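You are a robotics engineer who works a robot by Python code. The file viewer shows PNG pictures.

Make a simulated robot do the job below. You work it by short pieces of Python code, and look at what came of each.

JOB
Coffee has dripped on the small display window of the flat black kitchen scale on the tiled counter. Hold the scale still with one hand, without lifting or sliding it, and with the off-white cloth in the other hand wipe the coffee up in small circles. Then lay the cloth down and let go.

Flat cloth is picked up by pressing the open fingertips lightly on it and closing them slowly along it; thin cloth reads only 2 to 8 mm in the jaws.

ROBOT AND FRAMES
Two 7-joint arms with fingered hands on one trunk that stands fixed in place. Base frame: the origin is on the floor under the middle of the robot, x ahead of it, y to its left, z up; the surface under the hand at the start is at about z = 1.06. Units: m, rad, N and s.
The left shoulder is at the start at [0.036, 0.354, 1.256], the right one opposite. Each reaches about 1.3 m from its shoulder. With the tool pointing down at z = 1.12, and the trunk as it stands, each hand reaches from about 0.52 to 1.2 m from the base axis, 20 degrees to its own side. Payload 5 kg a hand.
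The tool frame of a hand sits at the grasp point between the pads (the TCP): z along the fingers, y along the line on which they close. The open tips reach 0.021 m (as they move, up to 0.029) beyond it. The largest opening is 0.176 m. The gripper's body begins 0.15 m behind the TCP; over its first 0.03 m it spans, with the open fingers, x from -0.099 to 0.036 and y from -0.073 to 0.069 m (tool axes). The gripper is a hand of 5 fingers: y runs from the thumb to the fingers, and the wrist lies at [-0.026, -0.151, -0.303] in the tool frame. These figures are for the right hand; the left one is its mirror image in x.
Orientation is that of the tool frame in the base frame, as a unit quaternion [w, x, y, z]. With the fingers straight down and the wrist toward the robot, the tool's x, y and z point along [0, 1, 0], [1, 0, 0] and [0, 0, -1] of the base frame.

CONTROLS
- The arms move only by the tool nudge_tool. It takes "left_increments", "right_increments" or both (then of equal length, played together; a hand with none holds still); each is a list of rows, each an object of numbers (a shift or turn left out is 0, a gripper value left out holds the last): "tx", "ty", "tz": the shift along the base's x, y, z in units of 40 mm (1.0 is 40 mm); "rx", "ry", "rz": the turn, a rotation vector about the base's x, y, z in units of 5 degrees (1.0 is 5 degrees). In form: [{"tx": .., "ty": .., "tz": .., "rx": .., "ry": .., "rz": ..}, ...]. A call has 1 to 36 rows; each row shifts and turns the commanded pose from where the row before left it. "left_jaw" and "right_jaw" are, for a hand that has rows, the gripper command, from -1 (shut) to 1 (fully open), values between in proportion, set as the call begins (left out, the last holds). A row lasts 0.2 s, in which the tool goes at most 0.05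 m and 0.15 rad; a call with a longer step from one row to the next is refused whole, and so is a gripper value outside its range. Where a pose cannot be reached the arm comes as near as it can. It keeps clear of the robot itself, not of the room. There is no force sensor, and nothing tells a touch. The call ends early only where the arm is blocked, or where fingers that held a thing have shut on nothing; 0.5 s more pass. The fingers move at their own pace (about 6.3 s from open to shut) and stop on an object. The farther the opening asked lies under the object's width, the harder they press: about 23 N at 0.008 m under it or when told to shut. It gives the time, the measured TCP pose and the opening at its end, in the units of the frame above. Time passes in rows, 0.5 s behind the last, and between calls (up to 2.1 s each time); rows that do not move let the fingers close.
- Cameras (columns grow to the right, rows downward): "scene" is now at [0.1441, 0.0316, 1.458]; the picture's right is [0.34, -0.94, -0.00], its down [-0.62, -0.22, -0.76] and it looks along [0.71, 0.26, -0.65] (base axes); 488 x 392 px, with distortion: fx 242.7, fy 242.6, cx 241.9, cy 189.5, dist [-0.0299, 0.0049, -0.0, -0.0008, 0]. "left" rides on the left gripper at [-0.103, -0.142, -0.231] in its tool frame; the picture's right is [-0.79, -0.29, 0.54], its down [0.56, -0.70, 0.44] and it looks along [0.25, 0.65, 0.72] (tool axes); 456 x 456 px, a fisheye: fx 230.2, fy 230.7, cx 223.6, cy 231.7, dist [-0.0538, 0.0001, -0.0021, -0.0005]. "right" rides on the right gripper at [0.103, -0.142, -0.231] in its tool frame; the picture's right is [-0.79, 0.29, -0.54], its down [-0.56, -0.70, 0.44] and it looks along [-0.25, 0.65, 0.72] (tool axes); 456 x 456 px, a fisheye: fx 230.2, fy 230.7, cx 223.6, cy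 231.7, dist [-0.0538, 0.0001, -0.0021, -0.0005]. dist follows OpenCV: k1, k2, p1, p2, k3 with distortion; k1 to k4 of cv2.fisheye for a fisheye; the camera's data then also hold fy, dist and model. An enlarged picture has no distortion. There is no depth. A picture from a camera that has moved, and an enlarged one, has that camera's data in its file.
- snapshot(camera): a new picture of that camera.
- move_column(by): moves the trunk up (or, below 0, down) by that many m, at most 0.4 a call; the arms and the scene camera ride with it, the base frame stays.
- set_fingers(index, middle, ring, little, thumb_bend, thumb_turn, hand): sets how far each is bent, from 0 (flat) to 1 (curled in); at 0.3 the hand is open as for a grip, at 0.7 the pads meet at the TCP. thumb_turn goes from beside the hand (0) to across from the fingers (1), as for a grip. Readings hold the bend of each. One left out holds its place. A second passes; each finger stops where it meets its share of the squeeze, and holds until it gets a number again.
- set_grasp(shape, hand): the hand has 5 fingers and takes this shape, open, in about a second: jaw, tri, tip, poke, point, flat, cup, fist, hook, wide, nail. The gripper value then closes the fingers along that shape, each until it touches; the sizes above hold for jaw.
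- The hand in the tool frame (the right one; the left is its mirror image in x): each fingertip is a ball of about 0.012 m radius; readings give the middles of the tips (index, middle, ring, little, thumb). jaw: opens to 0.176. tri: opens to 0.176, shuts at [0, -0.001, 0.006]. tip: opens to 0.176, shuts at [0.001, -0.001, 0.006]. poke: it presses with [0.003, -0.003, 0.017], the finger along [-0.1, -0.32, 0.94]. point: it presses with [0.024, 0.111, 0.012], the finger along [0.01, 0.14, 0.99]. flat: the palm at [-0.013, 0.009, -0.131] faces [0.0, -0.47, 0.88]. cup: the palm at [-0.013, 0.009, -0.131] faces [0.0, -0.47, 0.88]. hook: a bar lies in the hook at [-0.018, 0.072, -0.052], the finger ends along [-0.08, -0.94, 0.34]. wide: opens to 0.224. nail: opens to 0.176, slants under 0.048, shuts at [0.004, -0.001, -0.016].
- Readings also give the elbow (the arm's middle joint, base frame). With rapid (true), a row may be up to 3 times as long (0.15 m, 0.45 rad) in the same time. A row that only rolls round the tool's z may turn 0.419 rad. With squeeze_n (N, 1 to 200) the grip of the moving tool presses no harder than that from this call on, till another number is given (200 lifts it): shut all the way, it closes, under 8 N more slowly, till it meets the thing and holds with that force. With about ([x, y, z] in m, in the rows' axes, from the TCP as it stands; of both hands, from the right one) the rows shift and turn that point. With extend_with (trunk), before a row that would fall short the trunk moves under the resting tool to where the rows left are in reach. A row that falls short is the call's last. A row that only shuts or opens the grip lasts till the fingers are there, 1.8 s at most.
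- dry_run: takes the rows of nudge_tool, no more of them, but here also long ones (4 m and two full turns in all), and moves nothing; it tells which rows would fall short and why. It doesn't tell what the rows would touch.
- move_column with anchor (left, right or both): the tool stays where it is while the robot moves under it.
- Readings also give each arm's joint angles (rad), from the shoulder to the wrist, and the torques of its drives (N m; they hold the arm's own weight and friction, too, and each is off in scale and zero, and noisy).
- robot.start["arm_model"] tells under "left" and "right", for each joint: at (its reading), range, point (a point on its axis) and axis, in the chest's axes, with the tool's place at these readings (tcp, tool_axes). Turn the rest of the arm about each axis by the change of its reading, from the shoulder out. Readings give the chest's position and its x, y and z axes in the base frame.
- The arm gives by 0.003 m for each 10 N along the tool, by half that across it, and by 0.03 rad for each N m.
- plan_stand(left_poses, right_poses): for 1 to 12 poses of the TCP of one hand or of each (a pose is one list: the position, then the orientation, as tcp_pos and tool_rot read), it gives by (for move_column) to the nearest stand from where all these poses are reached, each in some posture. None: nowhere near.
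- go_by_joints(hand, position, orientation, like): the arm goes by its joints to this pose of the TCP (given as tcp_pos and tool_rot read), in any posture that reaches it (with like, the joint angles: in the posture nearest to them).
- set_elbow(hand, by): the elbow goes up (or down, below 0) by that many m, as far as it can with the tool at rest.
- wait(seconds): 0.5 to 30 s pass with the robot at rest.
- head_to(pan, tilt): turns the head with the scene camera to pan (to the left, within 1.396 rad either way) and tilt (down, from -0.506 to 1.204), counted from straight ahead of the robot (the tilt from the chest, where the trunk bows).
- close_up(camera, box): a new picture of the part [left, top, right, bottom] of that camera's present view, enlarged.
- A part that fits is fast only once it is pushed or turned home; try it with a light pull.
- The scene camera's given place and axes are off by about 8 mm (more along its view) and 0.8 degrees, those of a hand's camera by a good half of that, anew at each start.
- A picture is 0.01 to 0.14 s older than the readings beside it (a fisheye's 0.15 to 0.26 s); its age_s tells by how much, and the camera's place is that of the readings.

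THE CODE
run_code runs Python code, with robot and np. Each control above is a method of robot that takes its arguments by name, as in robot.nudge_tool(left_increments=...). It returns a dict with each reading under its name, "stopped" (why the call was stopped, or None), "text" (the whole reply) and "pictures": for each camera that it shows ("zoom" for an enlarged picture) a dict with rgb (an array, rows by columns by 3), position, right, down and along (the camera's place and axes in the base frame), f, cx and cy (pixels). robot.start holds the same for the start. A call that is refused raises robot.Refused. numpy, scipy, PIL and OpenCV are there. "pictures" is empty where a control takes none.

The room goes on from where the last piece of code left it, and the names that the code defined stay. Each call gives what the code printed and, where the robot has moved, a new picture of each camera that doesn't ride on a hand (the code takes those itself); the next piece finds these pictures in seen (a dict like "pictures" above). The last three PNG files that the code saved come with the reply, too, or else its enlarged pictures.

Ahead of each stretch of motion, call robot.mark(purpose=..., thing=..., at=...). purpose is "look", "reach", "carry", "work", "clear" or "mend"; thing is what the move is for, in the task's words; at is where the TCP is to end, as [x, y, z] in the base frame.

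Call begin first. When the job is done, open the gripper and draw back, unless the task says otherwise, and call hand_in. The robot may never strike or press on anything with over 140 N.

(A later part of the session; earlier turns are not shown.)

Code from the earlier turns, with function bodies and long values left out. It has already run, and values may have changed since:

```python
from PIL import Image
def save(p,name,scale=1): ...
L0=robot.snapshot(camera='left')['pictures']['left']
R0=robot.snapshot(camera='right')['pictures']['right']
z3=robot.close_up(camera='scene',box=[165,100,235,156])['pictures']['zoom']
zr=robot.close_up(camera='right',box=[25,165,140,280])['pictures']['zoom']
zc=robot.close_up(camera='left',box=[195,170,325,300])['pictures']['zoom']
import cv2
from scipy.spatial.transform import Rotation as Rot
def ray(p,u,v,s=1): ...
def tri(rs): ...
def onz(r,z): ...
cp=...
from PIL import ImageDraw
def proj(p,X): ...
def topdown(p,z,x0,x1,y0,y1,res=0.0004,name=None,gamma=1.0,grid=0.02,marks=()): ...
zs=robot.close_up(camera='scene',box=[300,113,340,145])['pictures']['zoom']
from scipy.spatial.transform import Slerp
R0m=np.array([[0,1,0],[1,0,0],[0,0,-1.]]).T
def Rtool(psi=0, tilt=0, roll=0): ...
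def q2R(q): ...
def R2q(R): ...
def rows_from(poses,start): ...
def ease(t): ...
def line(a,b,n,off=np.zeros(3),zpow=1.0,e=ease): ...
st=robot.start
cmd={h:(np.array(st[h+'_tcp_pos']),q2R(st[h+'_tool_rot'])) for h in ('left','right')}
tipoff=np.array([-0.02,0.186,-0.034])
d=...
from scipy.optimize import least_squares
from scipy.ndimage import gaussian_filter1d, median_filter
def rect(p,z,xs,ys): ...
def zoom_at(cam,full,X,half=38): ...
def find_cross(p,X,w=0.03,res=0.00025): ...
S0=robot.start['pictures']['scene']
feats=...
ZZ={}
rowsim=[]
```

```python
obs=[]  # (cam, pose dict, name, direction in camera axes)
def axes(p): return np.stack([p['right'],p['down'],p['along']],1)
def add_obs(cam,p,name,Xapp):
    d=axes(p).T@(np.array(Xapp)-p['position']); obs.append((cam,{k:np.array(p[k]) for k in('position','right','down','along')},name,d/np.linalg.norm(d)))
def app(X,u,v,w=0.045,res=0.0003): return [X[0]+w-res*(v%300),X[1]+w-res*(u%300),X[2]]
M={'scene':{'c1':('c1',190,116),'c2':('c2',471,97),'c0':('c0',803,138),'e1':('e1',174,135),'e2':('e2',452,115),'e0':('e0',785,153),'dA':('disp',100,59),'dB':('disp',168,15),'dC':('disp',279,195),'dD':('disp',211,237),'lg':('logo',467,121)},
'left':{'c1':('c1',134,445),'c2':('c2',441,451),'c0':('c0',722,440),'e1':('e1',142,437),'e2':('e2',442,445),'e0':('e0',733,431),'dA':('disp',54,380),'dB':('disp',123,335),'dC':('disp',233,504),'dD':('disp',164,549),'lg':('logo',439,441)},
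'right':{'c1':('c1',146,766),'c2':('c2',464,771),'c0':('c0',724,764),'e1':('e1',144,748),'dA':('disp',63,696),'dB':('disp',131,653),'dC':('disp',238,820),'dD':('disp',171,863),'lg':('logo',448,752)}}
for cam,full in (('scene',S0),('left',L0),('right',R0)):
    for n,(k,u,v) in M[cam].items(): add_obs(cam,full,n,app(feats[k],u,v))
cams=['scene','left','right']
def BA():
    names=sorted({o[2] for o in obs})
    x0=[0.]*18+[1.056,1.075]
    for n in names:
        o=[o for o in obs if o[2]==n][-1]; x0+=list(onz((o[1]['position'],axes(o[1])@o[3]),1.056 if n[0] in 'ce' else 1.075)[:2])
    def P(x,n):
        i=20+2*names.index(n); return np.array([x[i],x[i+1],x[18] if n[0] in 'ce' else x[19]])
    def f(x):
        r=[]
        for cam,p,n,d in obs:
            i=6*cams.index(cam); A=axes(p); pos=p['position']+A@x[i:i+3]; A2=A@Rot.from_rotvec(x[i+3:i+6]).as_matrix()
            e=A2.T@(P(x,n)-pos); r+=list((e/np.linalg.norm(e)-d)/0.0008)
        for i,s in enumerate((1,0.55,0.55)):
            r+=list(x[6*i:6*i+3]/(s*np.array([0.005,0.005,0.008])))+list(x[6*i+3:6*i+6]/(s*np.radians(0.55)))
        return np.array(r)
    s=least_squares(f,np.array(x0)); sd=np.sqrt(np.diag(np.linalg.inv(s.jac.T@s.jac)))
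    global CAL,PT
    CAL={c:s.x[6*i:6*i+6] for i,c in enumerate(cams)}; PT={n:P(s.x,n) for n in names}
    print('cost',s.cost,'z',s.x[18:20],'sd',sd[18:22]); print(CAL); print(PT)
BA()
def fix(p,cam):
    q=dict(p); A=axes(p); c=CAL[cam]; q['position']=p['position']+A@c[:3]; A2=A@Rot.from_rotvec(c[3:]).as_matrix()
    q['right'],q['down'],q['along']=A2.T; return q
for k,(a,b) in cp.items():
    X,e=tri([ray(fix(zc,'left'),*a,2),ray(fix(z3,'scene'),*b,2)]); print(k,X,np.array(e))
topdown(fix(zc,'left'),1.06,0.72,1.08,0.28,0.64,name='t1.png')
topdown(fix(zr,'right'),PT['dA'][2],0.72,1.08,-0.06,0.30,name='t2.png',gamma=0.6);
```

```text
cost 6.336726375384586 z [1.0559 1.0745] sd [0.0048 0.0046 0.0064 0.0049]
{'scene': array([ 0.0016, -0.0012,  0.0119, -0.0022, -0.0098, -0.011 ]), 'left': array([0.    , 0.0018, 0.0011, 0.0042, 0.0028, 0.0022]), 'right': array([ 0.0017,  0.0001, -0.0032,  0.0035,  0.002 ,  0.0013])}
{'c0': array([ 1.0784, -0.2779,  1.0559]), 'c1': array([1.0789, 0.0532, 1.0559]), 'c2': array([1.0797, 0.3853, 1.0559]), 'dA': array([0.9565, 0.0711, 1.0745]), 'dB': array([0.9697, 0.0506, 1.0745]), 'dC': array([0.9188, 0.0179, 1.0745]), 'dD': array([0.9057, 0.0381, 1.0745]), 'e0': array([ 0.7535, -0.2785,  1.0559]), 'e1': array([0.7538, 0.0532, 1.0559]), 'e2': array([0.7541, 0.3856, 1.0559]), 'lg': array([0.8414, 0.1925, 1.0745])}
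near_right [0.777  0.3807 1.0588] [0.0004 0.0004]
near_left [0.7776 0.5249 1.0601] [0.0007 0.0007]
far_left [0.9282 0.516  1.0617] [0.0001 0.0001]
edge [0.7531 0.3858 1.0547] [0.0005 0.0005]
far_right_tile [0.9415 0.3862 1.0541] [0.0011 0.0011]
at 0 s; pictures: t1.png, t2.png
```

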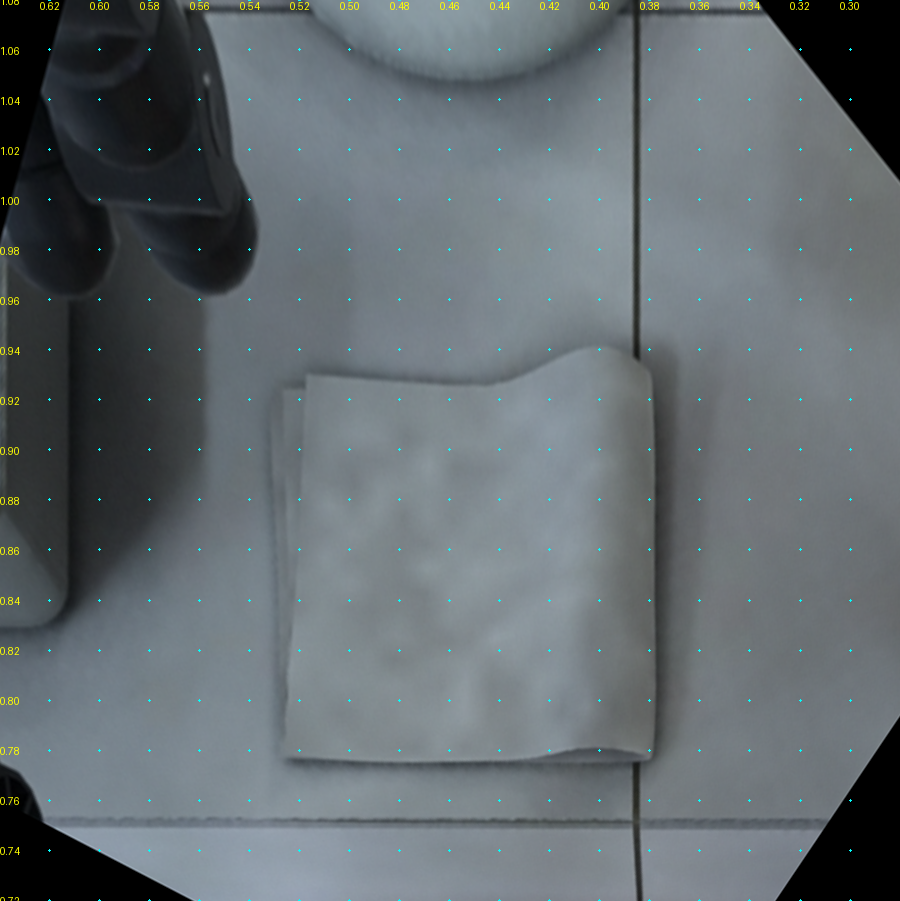

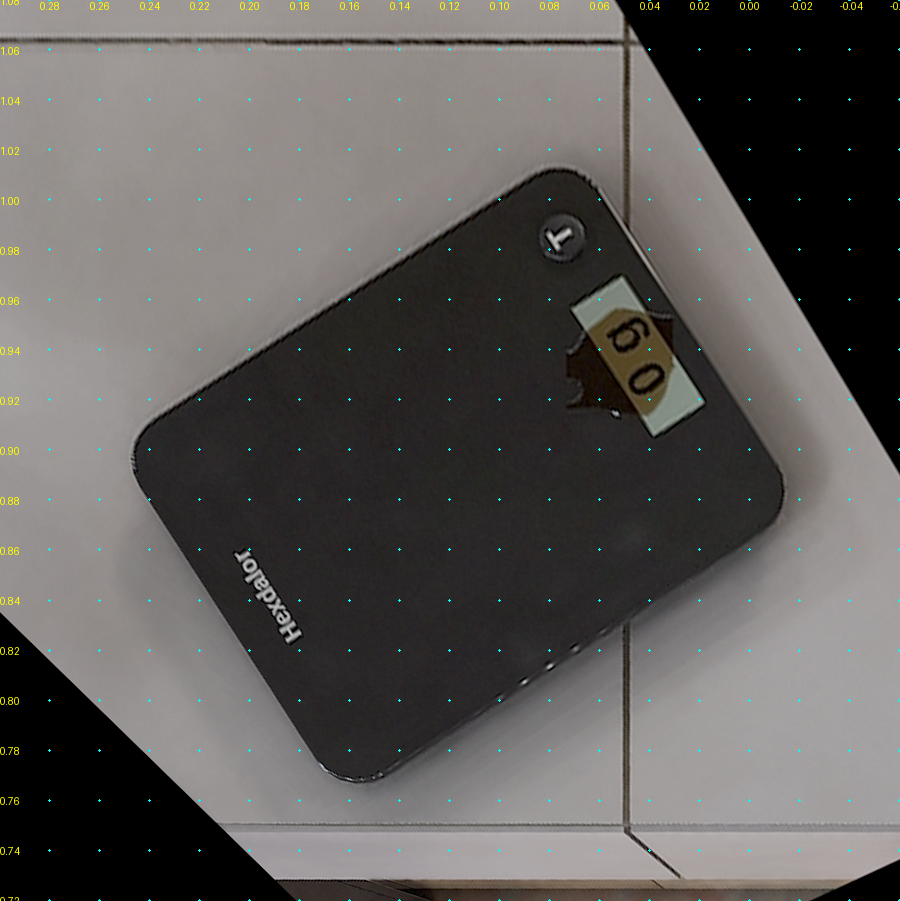

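```python
robot.mark(purpose='reach',thing='kitchen scale',at=[0.671,0.049,1.007])
r=robot.set_grasp(shape='flat',hand='right'); print(r['text'])
```

```text
time_s: 0.9
left_tcp_pos: [0.6569, 0.4758, 1.2959]
left_tool_rot: [-0.002, 0.707, 0.707, 0.001]
left_opening: 0.1755
left_shape: jaw
left_bend: [0.3, 0.3, 0.3, 0.3, 0.3, 0.97]
left_fingertips: [[-0.0108, 0.1003, 0.0056], [0.018, 0.0998, 0.0069], [0.0479, 0.1006, -0.0001], [0.0754, 0.0979, -0.0317], [-0.0002, -0.101, 0.0037]]
left_joint angles: [1.506, 0.967, -0.545, 1.983, 1.29, -2.026, 0.728]
left_joint torques: [48.72, 3.42, 21.99, -1.51, -3.1, 3.37, -0.16]
left_elbow: [0.3361, 0.7541, 1.2497]
right_tcp_pos: [0.805, -0.1589, 1.3123]
right_tool_rot: [0.002, 0.709, 0.705, 0.001]
right_opening: 0.0003
right_shape: flat
right_bend: [0.03, 0.03, 0.02, 0.05, 0.33, 0.11]
right_fingertips: [[0.019, 0.1591, -0.0315], [-0.0177, 0.1789, -0.0267], [-0.0563, 0.1673, -0.0378], [-0.0941, 0.1259, -0.0549], [0.0782, 0.0953, -0.0805]]
right_joint angles: [1.922, 0.48, -1.192, 1.606, -1.902, 1.773, -2.11]
right_joint torques: [66.91, -0.15, 35.38, -2.62, -5.67, -3.18, -0.09]
right_elbow: [0.4708, -0.5548, 1.3981]
trunk travel left (down, up): [-0.415, 0.386]
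chest position: [0.0339, 0.0008, 1.2569]
chest axes: [[0.997, -0.0004, -0.077], [0.0004, 1.0, 0.0], [0.077, 0.0, 0.997]]
head pan, tilt: [0.346, 0.698]
at 1 s; pictures: scene
```

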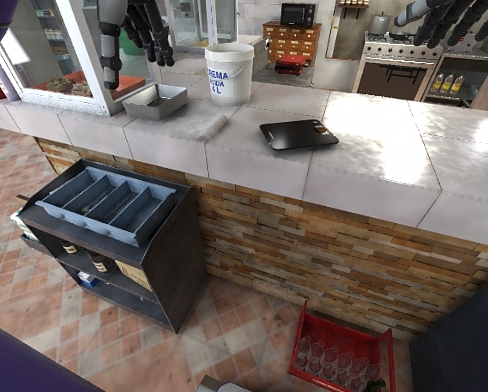

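```python
def show(r,h):
    print('t',r['time_s'],'stopped',r['stopped'])
    p=np.array(r[h+'_tcp_pos']);R=q2R(r[h+'_tool_rot'])
    print(h,'pos',p,'err',p-cmd[h][0],'rot err',(R*cmd[h][1].inv()).as_rotvec(),'open',r[h+'_opening'],'bend',r[h+'_bend'])
    print(' tips',(p+R.apply(r[h+'_fingertips'])).round(4).tolist()); print(' q',r[h+'_joint angles'],'tq',r[h+'_joint torques'],'elbow',r[h+'_elbow'])
LOG=[]
def go(h,poses,**kw):
    rows=rows_from(poses,cmd[h])
    r=robot.nudge_tool(**{h+'_increments':rows},**kw); cmd[h]=(np.array(poses[-1][0]),poses[-1][1]); LOG.append(r); show(r,h); return r
midoff=np.array([-0.018,0.183,-0.032])
Rr=Rtool(20,20,7)
print(Rr.inv().apply([0,0,-1]))
pr=np.array([0.838,0.138,1.108])-Rr.apply(midoff)
ps=line(cmd['right'],(pr,Rr),15,midoff,1.4)
d=robot.dry_run(right_increments=rows_from(ps,cmd['right'])); print(d['text'])
tips=np.array(r['right_fingertips'])
for p,R in ps: print(p,(p+R.apply(tips))[:,2].min(), p+R.apply([0,-0.09,-0.13]))
print(max(np.linalg.norm([x['tx'],x['ty'],x['tz']])*0.04 for x in rows_from(ps,cmd['right'])))
```

```text
[-0.1145 -0.342   0.9327]
every row is in reach
right fingertips at the last pose, as now bent (base frame): [[0.802, 0.164, 1.106], [0.834, 0.136, 1.104], [0.835, 0.095, 1.106], [0.808, 0.044, 1.103], [0.708, 0.186, 1.135]]
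[ 0.8035 -0.1535  1.3107] 1.337831749144652 [ 0.7132 -0.1538  1.4404]
[ 0.7983 -0.1445  1.3057] 1.334894723342239 [ 0.7065 -0.1468  1.4344]
[ 0.7903 -0.1305  1.2961] 1.3283297526927171 [ 0.6963 -0.136   1.4231]
[ 0.7803 -0.1124  1.2813] 1.3175496619426383 [ 0.6835 -0.1221  1.4059]
[ 0.7687 -0.0911  1.2614] 1.302448989423446 [ 0.6689 -0.1057  1.3832]
[ 0.7562 -0.0674  1.237 ] 1.2833164817714136 [ 0.6534 -0.0875  1.3554]
[ 0.7434 -0.0421  1.2087] 1.2607715974760014 [ 0.6377 -0.0681  1.3234]
[ 0.7308 -0.0163  1.1779] 1.2357116497500116 [ 0.6225 -0.0482  1.2885]
[0.7187 0.0093 1.1457] 1.2092639593929 [ 0.6082 -0.0285  1.2522]
[0.7077 0.0338 1.1137] 1.1827399248849493 [ 0.5954 -0.0097  1.2163]
[0.698  0.056  1.0837] 1.157588864239597 [0.5844 0.0075 1.1824]
[0.6899 0.0751 1.0573] 1.1353497555329248 [0.5754 0.0224 1.1527]
[0.6838 0.09   1.0363] 1.117598864393244 [0.5687 0.0339 1.1291]
[0.6798 0.0997 1.0226] 1.1056406307299724 [0.5644 0.0415 1.1136]
[0.6785 0.1031 1.0176] 1.1011142608625464 [0.5629 0.0442 1.1081]
0.04285726762615754
at 1 s; pictures: scene
```

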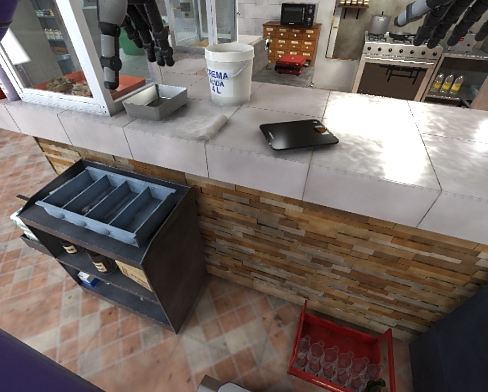

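```python
robot.mark(purpose='reach',thing='kitchen scale',at=[float(x) for x in pr-[0,0,0.022]])
r=go('right',ps)
R1=robot.snapshot(camera='right')['pictures']['right']; save(R1,'r.png',2)
L1=robot.snapshot(camera='left')['pictures']['left']
zl1=robot.close_up(camera='left',box=[300,110,420,230])['pictures']['zoom']; save(zl1,'zl.png',2)
zs1=robot.close_up(camera='scene',box=[250,95,350,175])['pictures']['zoom']; save(zs1,'zs.png',2)
```

```text
t 5.0 stopped None
right pos [0.6762 0.1027 1.0198] err [-0.0023 -0.0004  0.0022] rot err [-0.0015 -0.0006 -0.0021] open 0.0003 bend [0.0, 0.0, 0.0, 0.0, 0.7, 0.0]
 tips [[0.8057, 0.1654, 1.1197], [0.8364, 0.1361, 1.1127], [0.8372, 0.0949, 1.1112], [0.8105, 0.0421, 1.1145], [0.7151, 0.1803, 1.138]]
 q [1.511, 0.354, -1.459, 2.152, -2.611, 1.435, -1.676] tq [59.05, -2.88, 38.59, 4.8, -8.17, -1.6, -0.21] elbow [0.5122, -0.4913, 1.1997]
at 5 s; pictures: scene, r.png, zl.png, zs.png
```

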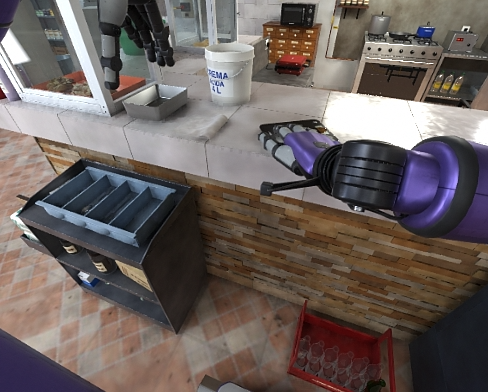

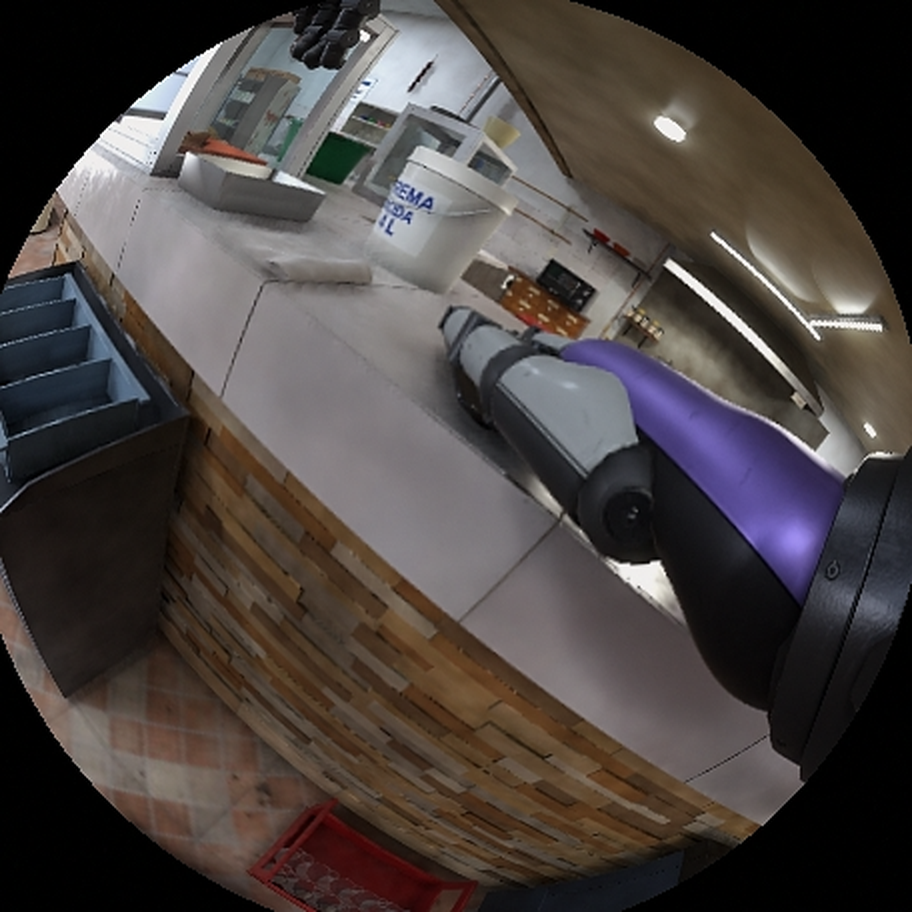

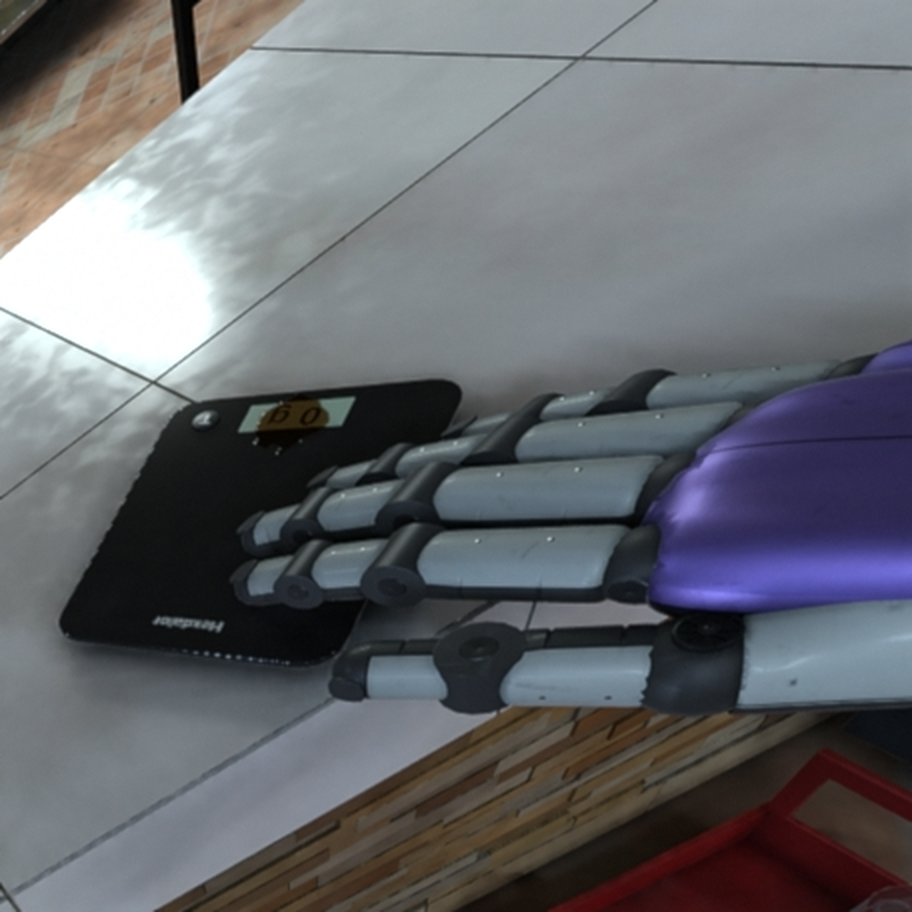

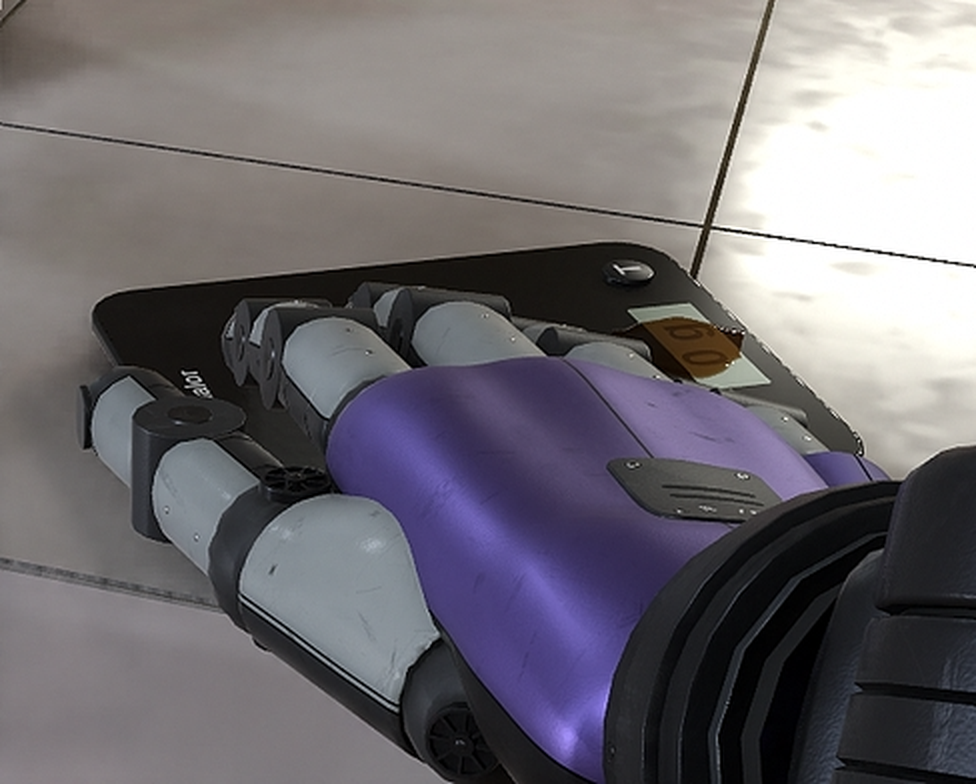

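```python
ims=[];ZR={}
for n in ('e1','e2','c2'):
    p=zoom_at('right',fix(R1,'right'),PT[n],20); ZR[n]=p
    im=np.array(p['rgb']).copy(); u,v=proj(fix(p,'right'),PT[n])[0]; print(n,u,v,p['f'])
    cv2.circle(im,(int(round(u)),int(round(v))),3,(255,0,0),1); ims.append(im)
Image.fromarray(np.hstack(ims)).save('a.png')
print(r['right_fingertips'])
```

```text
e1 222.79556663412717 225.21292879381588 1701.1
e2 257.47525130200336 259.5471914278662 1701.1
c2 237.05149008345552 244.12205659350798 1701.1
[[0.0201, 0.1686, -0.0428], [-0.0192, 0.184, -0.0344], [-0.0575, 0.171, -0.0422], [-0.0956, 0.1317, -0.0648], [0.07, 0.0996, -0.0817]]
at 5 s; pictures: a.png
```

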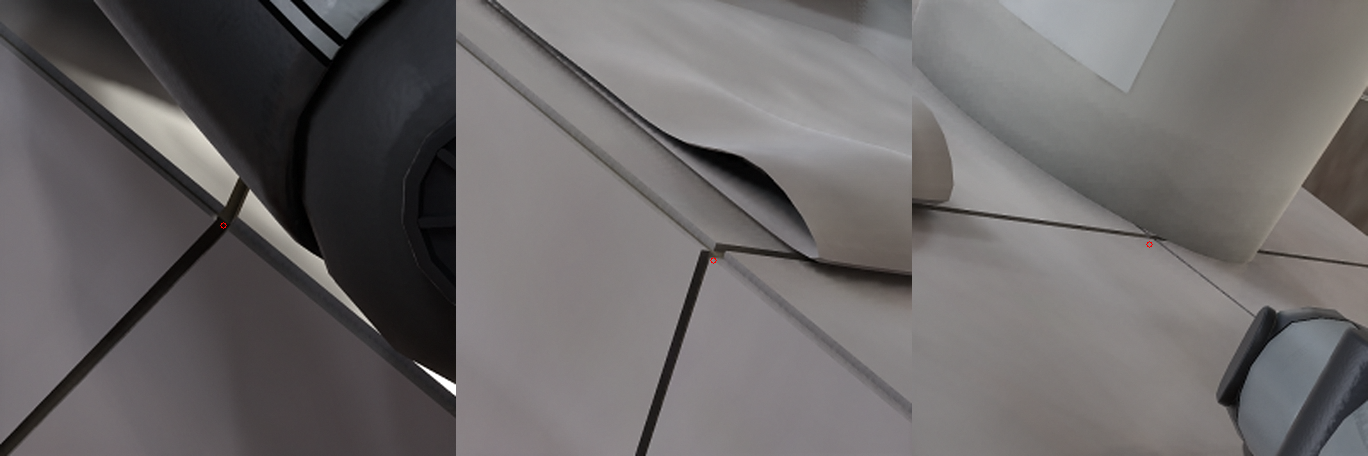

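```python
def add_px(cam,p,name,u,v,s=1):
    o,d=ray(p,u,v,s); add_obs(cam,p,name,o+d)
add_px('right',ZR['e1'],'e1',230,213); add_px('right',ZR['e2'],'e2',720-456,247); add_px('right',ZR['c2'],'c2',1153-912,237)
BA()
```

```text
cost 6.930740393153773 z [1.0593 1.0778] sd [0.0019 0.0019 0.0013 0.0029]
{'scene': array([ 0.0011, -0.0022,  0.0106, -0.0024, -0.0098, -0.0107]), 'left': array([ 0.0005,  0.0018, -0.001 ,  0.0042,  0.0037,  0.0028]), 'right': array([ 0.0012,  0.0009, -0.0057,  0.0027,  0.0013,  0.0012])}
{'c0': array([ 1.0733, -0.2761,  1.0593]), 'c1': array([1.0739, 0.0533, 1.0593]), 'c2': array([1.0748, 0.3838, 1.0593]), 'dA': array([0.9523, 0.0711, 1.0778]), 'dB': array([0.9654, 0.0508, 1.0778]), 'dC': array([0.9148, 0.0182, 1.0778]), 'dD': array([0.9018, 0.0384, 1.0778]), 'e0': array([ 0.75  , -0.2767,  1.0593]), 'e1': array([0.7506, 0.0534, 1.0593]), 'e2': array([0.7511, 0.3843, 1.0593]), 'lg': array([0.8378, 0.1921, 1.0778])}
at 5 s; pictures: none, as the robot has not moved
```

```python
midoff=np.array([-0.0192,0.184,-0.0344])
f0=cmd['right'][0]+cmd['right'][1].apply(midoff); print(f0)
Rr2=Rtool(20,20,4.5); f1=np.array([0.838,0.136,1.0865])
robot.mark(purpose='reach',thing='kitchen scale',at=[float(x) for x in f1-Rr2.apply(midoff)])
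r=go('right',line(cmd['right'],(f1-Rr2.apply(midoff),Rr2),7,midoff,e=lambda t:1-(1-t)**1.7))
zl1=robot.close_up(camera='left',box=[310,115,400,205])['pictures']['zoom']; save(zl1,'zl.png',2)
zs1=robot.close_up(camera='scene',box=[290,105,350,153])['pictures']['zoom']; save(zs1,'zs.png',1)
```

```text
[0.8387 0.1367 1.1104]
t 6.8 stopped None
right pos [0.6767 0.0991 0.995 ] err [-0.0019 -0.0021  0.0022] rot err [ 0.0051 -0.0022  0.0036] open 0.0003 bend [0.0, 0.0, 0.0, 0.0, 0.7, 0.0]
 tips [[0.8052, 0.1637, 1.0949], [0.8374, 0.1357, 1.0902], [0.8362, 0.0928, 1.0891], [0.809, 0.0404, 1.0937], [0.7145, 0.18, 1.1113]]
 q [1.496, 0.342, -1.501, 2.15, -2.663, 1.454, -1.669] tq [57.87, -3.37, 38.4, 5.53, -7.88, -1.15, -0.24] elbow [0.5134, -0.4875, 1.1914]
at 7 s; pictures: scene, zl.png, zs.png
```

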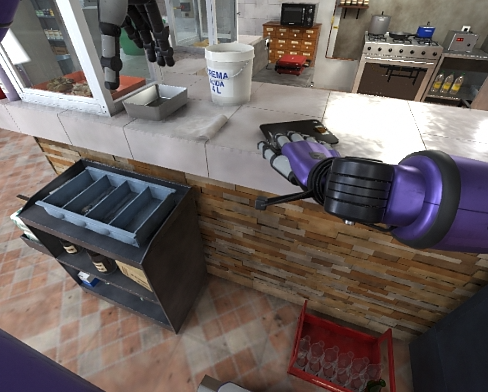

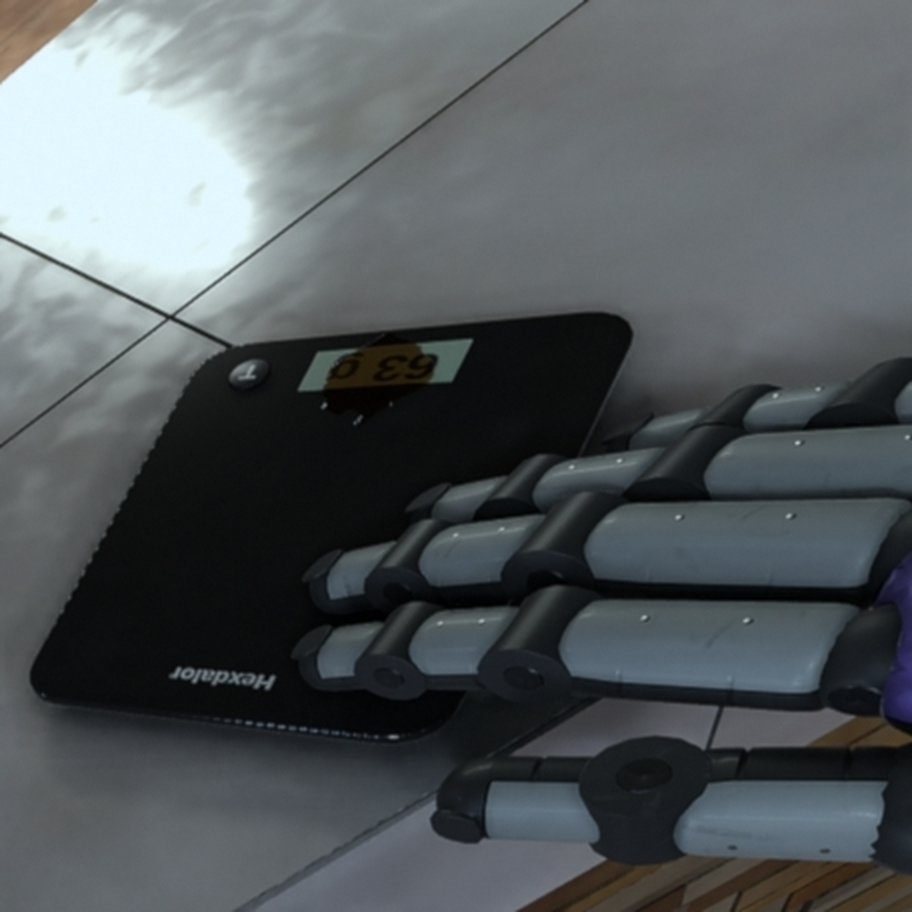

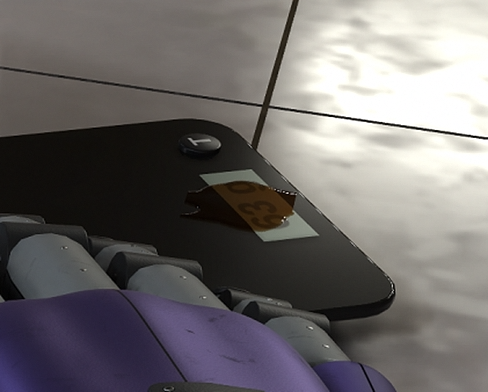

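```python
tgt=(cmd['right'][0]+[0,0,-0.006],cmd['right'][1])
robot.mark(purpose='work',thing='kitchen scale',at=[float(x) for x in tgt[0]])
r=go('right',line(cmd['right'],tgt,4))
zl1=robot.close_up(camera='left',box=[310,115,400,205])['pictures']['zoom']; save(zl1,'zl.png',2)
zs1=robot.close_up(camera='scene',box=[290,105,350,153])['pictures']['zoom']; save(zs1,'zs.png',1)
```

```text
t 8.1 stopped None
right pos [0.6776 0.1002 0.9911] err [-0.001  -0.001   0.0043] rot err [ 0.0058 -0.0151  0.0042] open 0.0003 bend [0.0, 0.0, 0.0, 0.0, 0.7, 0.0]
 tips [[0.8048, 0.1648, 1.0927], [0.8375, 0.1362, 1.0892], [0.8372, 0.0945, 1.0885], [0.8086, 0.0415, 1.0915], [0.7138, 0.1811, 1.1079]]
 q [1.489, 0.342, -1.511, 2.152, -2.688, 1.45, -1.663] tq [56.07, -4.26, 36.09, 5.74, -6.61, -1.11, -0.12] elbow [0.5143, -0.4838, 1.1889]
at 8 s; pictures: scene, zl.png, zs.png
```

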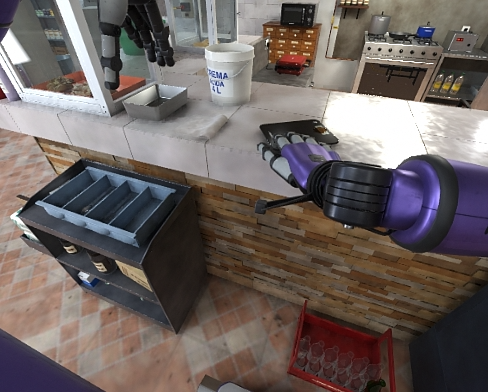

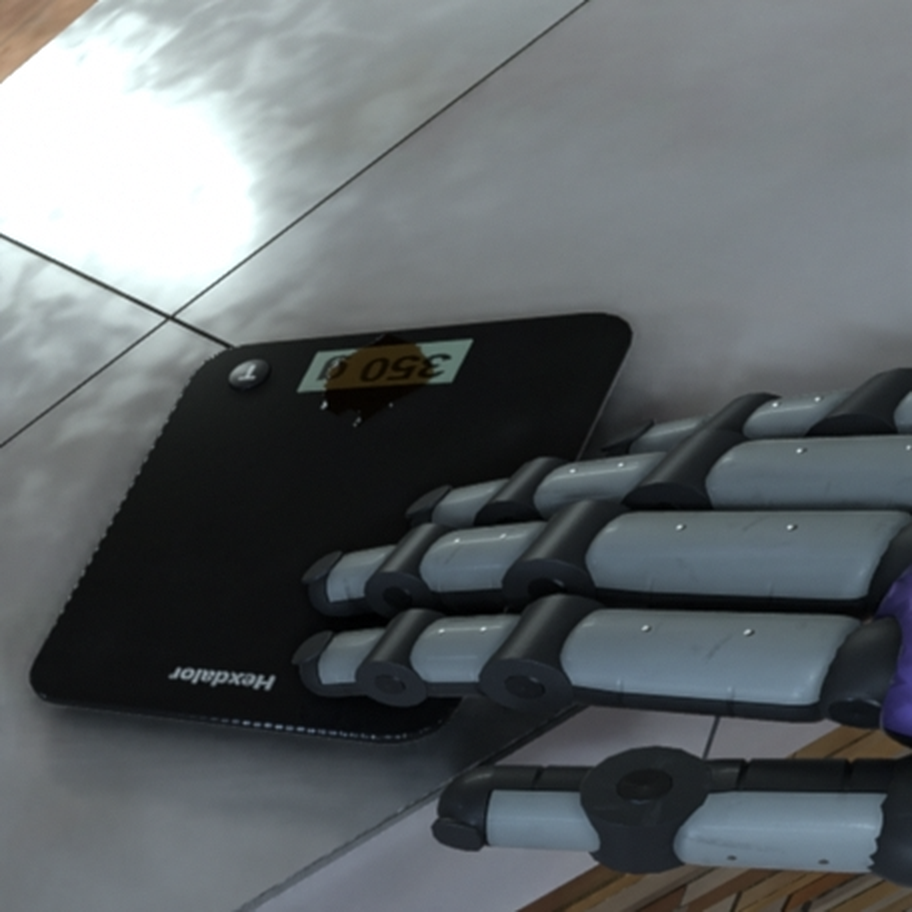

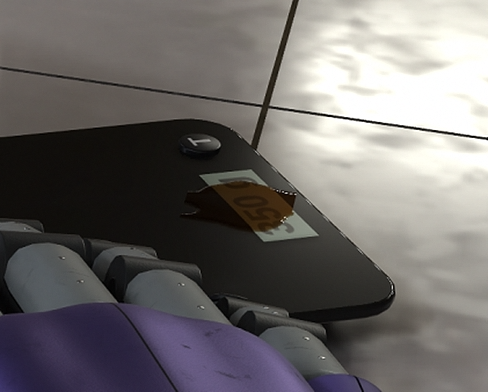

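```python
def go2(pl,prr,**kw):
    r=robot.nudge_tool(left_increments=rows_from(pl,cmd['left']),right_increments=rows_from(prr,cmd['right']),**kw)
    cmd['left']=pl[-1];cmd['right']=prr[-1];LOG.append(r);show(r,'left');show(r,'right');return r
n=16
pl=line(cmd['left'],(np.array([0.849,0.432,1.112]),Rtool()),n,zpow=1.5)
prr=line(cmd['right'],(cmd['right'][0]+[0,0,-0.011],cmd['right'][1]),n)
print(robot.dry_run(left_increments=rows_from(pl,cmd['left']))['text'])
robot.mark(purpose='reach',thing='off-white cloth',at=[0.849,0.432,1.088])
r=go2(pl,prr,left_jaw=-0.2)
L2=robot.snapshot(camera='left')['pictures']['left']; save(L2,'l.png',2)
R2=robot.snapshot(camera='right')['pictures']['right']
zr2=robot.close_up(camera='right',box=[105,70,205,170])['pictures']['zoom']; save(zr2,'zr.png',2)
zs1=robot.close_up(camera='scene',box=[290,105,350,153])['pictures']['zoom']; save(zs1,'zs.png',1)
print(r['left_fingertips'])
```

```text
every row is in reach
left fingertips at the last pose, as now bent (base frame): [[0.947, 0.421, 1.107], [0.947, 0.451, 1.106], [0.948, 0.48, 1.113], [0.945, 0.507, 1.145], [0.746, 0.432, 1.109]]
t 12.5 stopped None
left pos [0.8469 0.4318 1.1122] err [-0.0021 -0.0002  0.0002] rot err [0.0042 0.0014 0.    ] open 0.0711 bend [0.54, 0.54, 0.54, 0.54, 0.54, 1.0]
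 tips [[0.8945, 0.4213, 1.1053], [0.8953, 0.4513, 1.1055], [0.8957, 0.4801, 1.1119], [0.8998, 0.5059, 1.1342], [0.7984, 0.4322, 1.1073]]
 q [1.449, 0.904, -0.96, 1.756, 1.077, -1.559, 0.696] tq [61.79, 6.13, 30.43, 7.19, -3.29, 3.33, -0.02] elbow [0.3671, 0.7275, 1.2146]
t 12.5 stopped None
right pos [0.6784 0.1007 0.9855] err [-0.0002 -0.0005  0.0097] rot err [ 0.0088 -0.0508 -0.0007] open 0.0003 bend [0.0, 0.0, 0.0, 0.0, 0.7, 0.0]
 tips [[0.8022, 0.1644, 1.0917], [0.8352, 0.1353, 1.0879], [0.8323, 0.0937, 1.087], [0.8055, 0.041, 1.0903], [0.7108, 0.181, 1.1038]]
 q [1.478, 0.34, -1.532, 2.161, -2.747, 1.456, -1.649] tq [49.35, -3.7, 30.5, 6.3, -3.66, -0.77, -0.01] elbow [0.5125, -0.4878, 1.1804]
[[-0.0105, 0.0476, 0.0068], [0.0195, 0.0484, 0.0067], [0.0483, 0.0488, 0.0004], [0.0742, 0.0529, -0.0218], [0.0004, -0.0485, 0.005]]
at 12 s; pictures: scene, l.png, zr.png, zs.png
```

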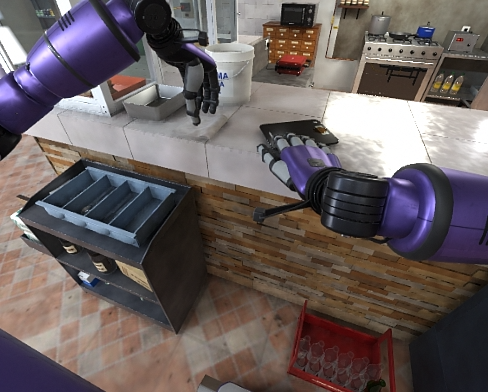

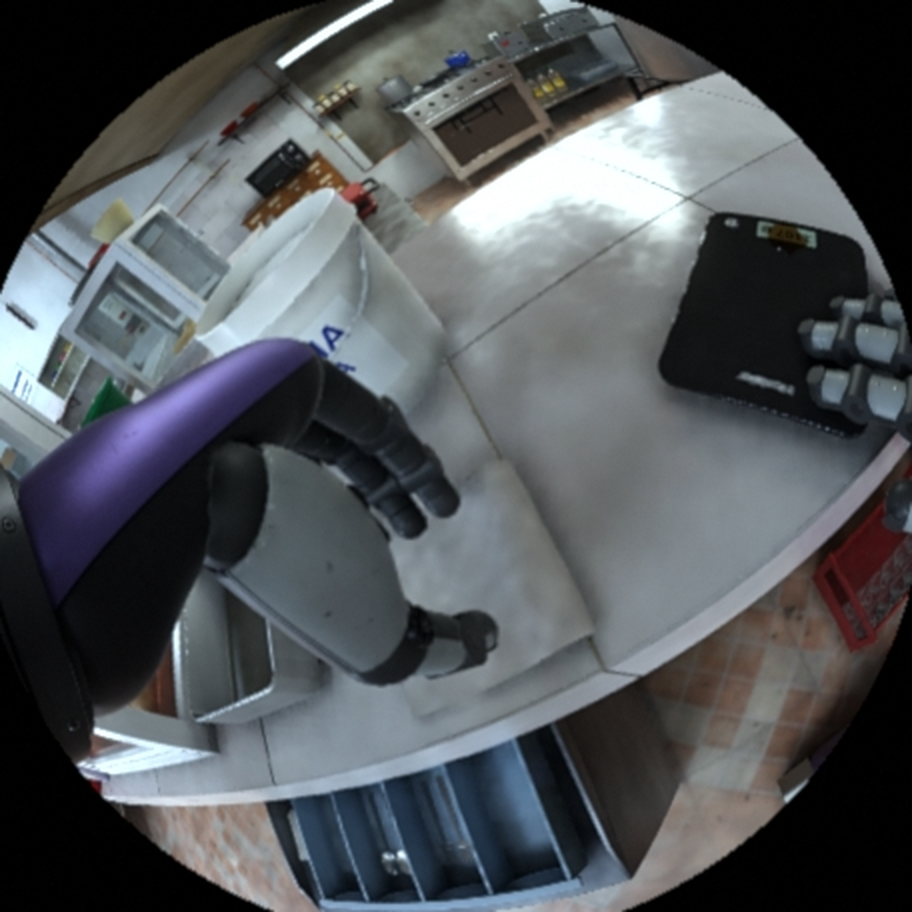

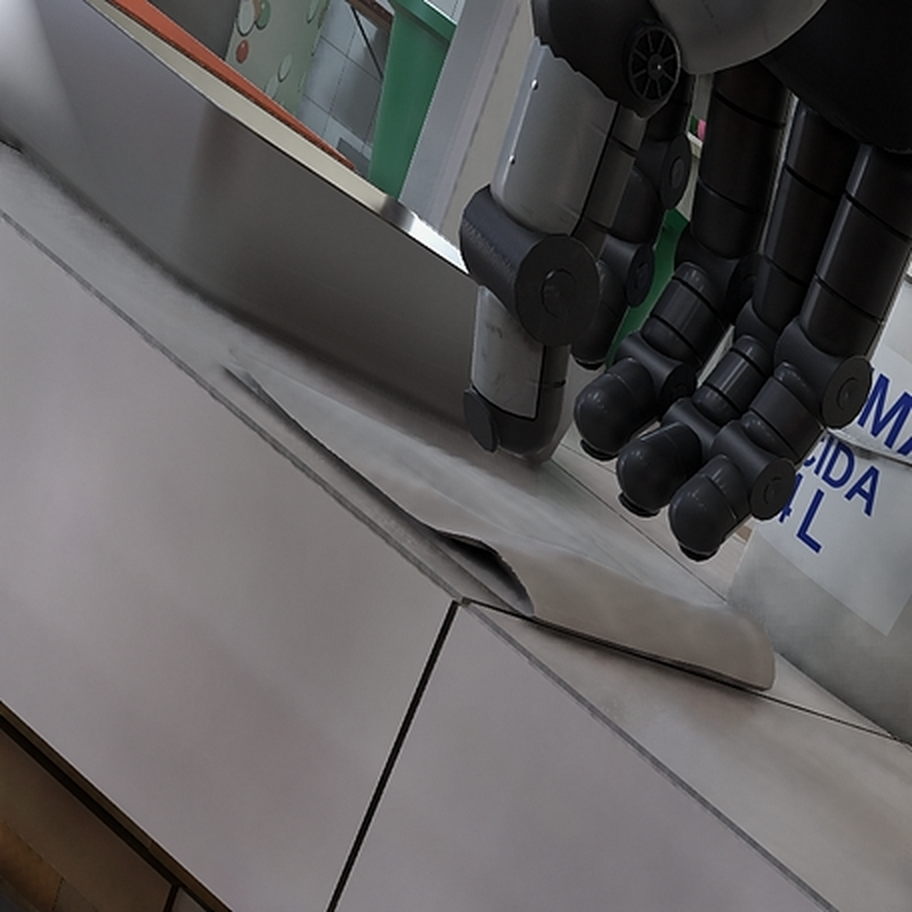

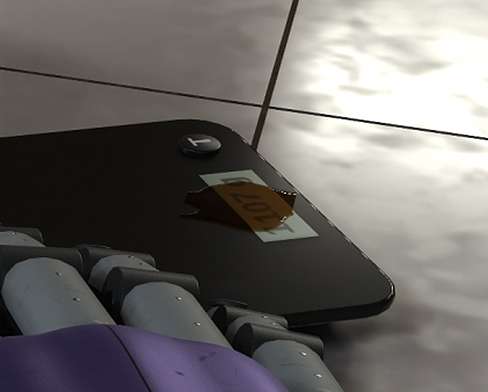

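```python
AM=robot.start['arm_model']
def fk(h,r):
    m=AM[h]; q=np.array(r[h+'_joint angles']); P=np.array(m['point'],float); A=np.array(m['axis'],float); t=np.array(m['tcp'],float)
    for i in range(7):
        R=Rot.from_rotvec(A[i]/np.linalg.norm(A[i])*(q[i]-m['at'][i]))
        if i<6: P[i+1:]=P[i]+R.apply(P[i+1:]-P[i]); A[i+1:]=R.apply(A[i+1:])
        t=P[i]+R.apply(t-P[i])
    C=np.array(r['chest axes']).T; c=np.array(r['chest position'])
    return P@C.T+c,A@C.T,C@t+c
def jac(h,r):
    P,A,t=fk(h,r); return np.cross(A,t-P)
ref=r
robot.mark(purpose='reach',thing='off-white cloth',at=[0.850,0.432,1.079])
r=go('left',line(cmd['left'],(np.array([0.850,0.432,1.079]),Rtool(0,1.0)),7,e=lambda t:1-(1-t)**1.7))
J=jac('left',r); print('Jz',J[:,2]); print('dtq',np.array(r['left_joint torques'])-ref['left_joint torques'])
zr2=robot.close_up(camera='right',box=[105,70,205,170])['pictures']['zoom']; save(zr2,'zr.png',2)
zl2=robot.close_up(camera='left',box=[160,200,330,370])['pictures']['zoom']; save(zl2,'zl.png',2)
```

```text
t 14.3 stopped None
left pos [0.8484 0.4316 1.0842] err [-0.0016 -0.0004  0.0052] rot err [ 0.0028 -0.0023  0.0029] open 0.0712 bend [0.54, 0.54, 0.54, 0.54, 0.54, 1.0]
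 tips [[0.895, 0.4215, 1.0784], [0.8967, 0.4508, 1.0794], [0.8971, 0.48, 1.0849], [0.9006, 0.5059, 1.1073], [0.8, 0.4319, 1.0782]]
 q [1.396, 0.923, -0.962, 1.789, 1.038, -1.508, 0.717] tq [56.42, 6.06, 28.32, 6.73, -2.86, 2.6, -0.28] elbow [0.3558, 0.7325, 1.1975]
Jz [ 0.7976  0.0182  0.591   0.0884 -0.0901  0.1346  0.0164]
dtq [-5.37 -0.07 -2.11 -0.46  0.43 -0.73 -0.26]
at 14 s; pictures: scene, zr.png, zl.png
```

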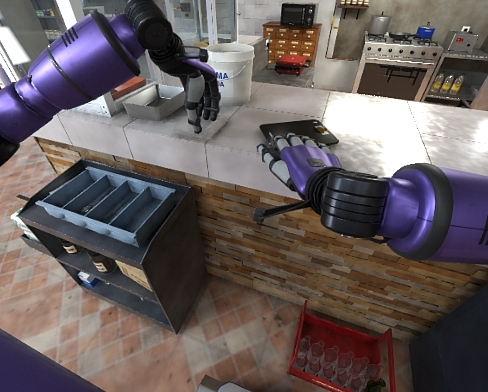

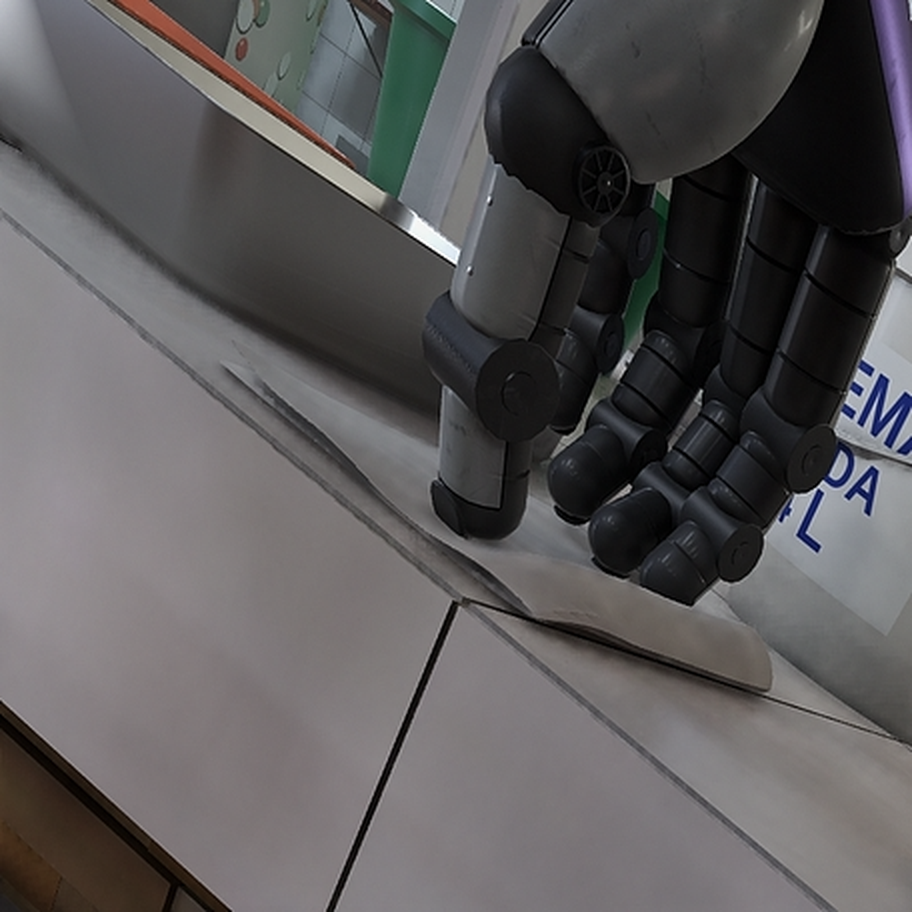

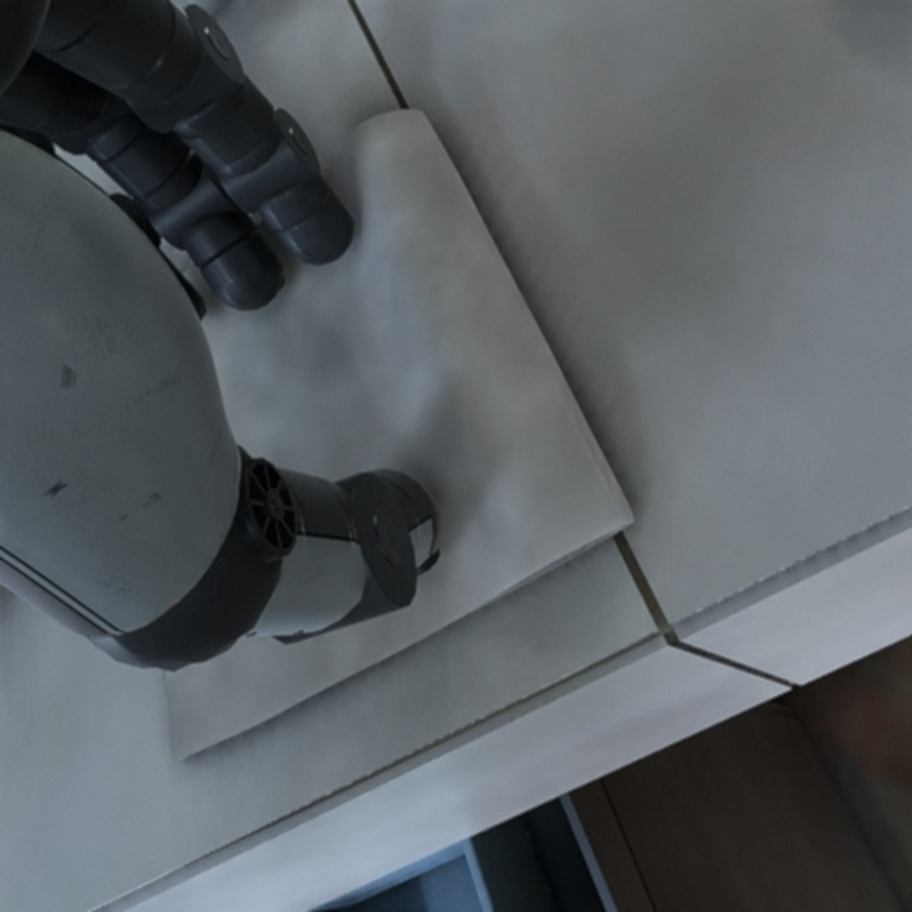

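```python
robot.mark(purpose='reach',thing='off-white cloth',at=[0.850,0.432,1.079])
r=go('left',[cmd['left']]*12,left_jaw=-1)
print('dtq',np.array(r['left_joint torques'])-ref['left_joint torques'])
zr2=robot.close_up(camera='right',box=[105,70,205,170])['pictures']['zoom']; save(zr2,'zr.png',2)
zl2=robot.close_up(camera='left',box=[160,200,330,370])['pictures']['zoom']; save(zl2,'zl.png',2)
zs2=robot.close_up(camera='scene',box=[165,95,245,159])['pictures']['zoom']; save(zs2,'zs.png',2)
```

```text
t 20.1 stopped None
left pos [0.8486 0.4313 1.0847] err [-0.0014 -0.0007  0.0057] rot err [ 0.0028 -0.0023  0.0029] open 0.0027 bend [0.71, 0.71, 0.71, 0.71, 0.65, 1.0]
 tips [[0.8556, 0.4214, 1.0795], [0.8518, 0.4512, 1.0784], [0.853, 0.4794, 1.0834], [0.8569, 0.5065, 1.1068], [0.8283, 0.4307, 1.0808]]
 q [1.396, 0.923, -0.962, 1.789, 1.038, -1.508, 0.717] tq [55.8, 6.92, 27.55, 7.03, -2.73, 2.27, -0.27] elbow [0.3558, 0.7325, 1.1975]
dtq [-5.99  0.79 -2.88 -0.16  0.56 -1.06 -0.25]
at 20 s; pictures: scene, zr.png, zl.png, zs.png
```

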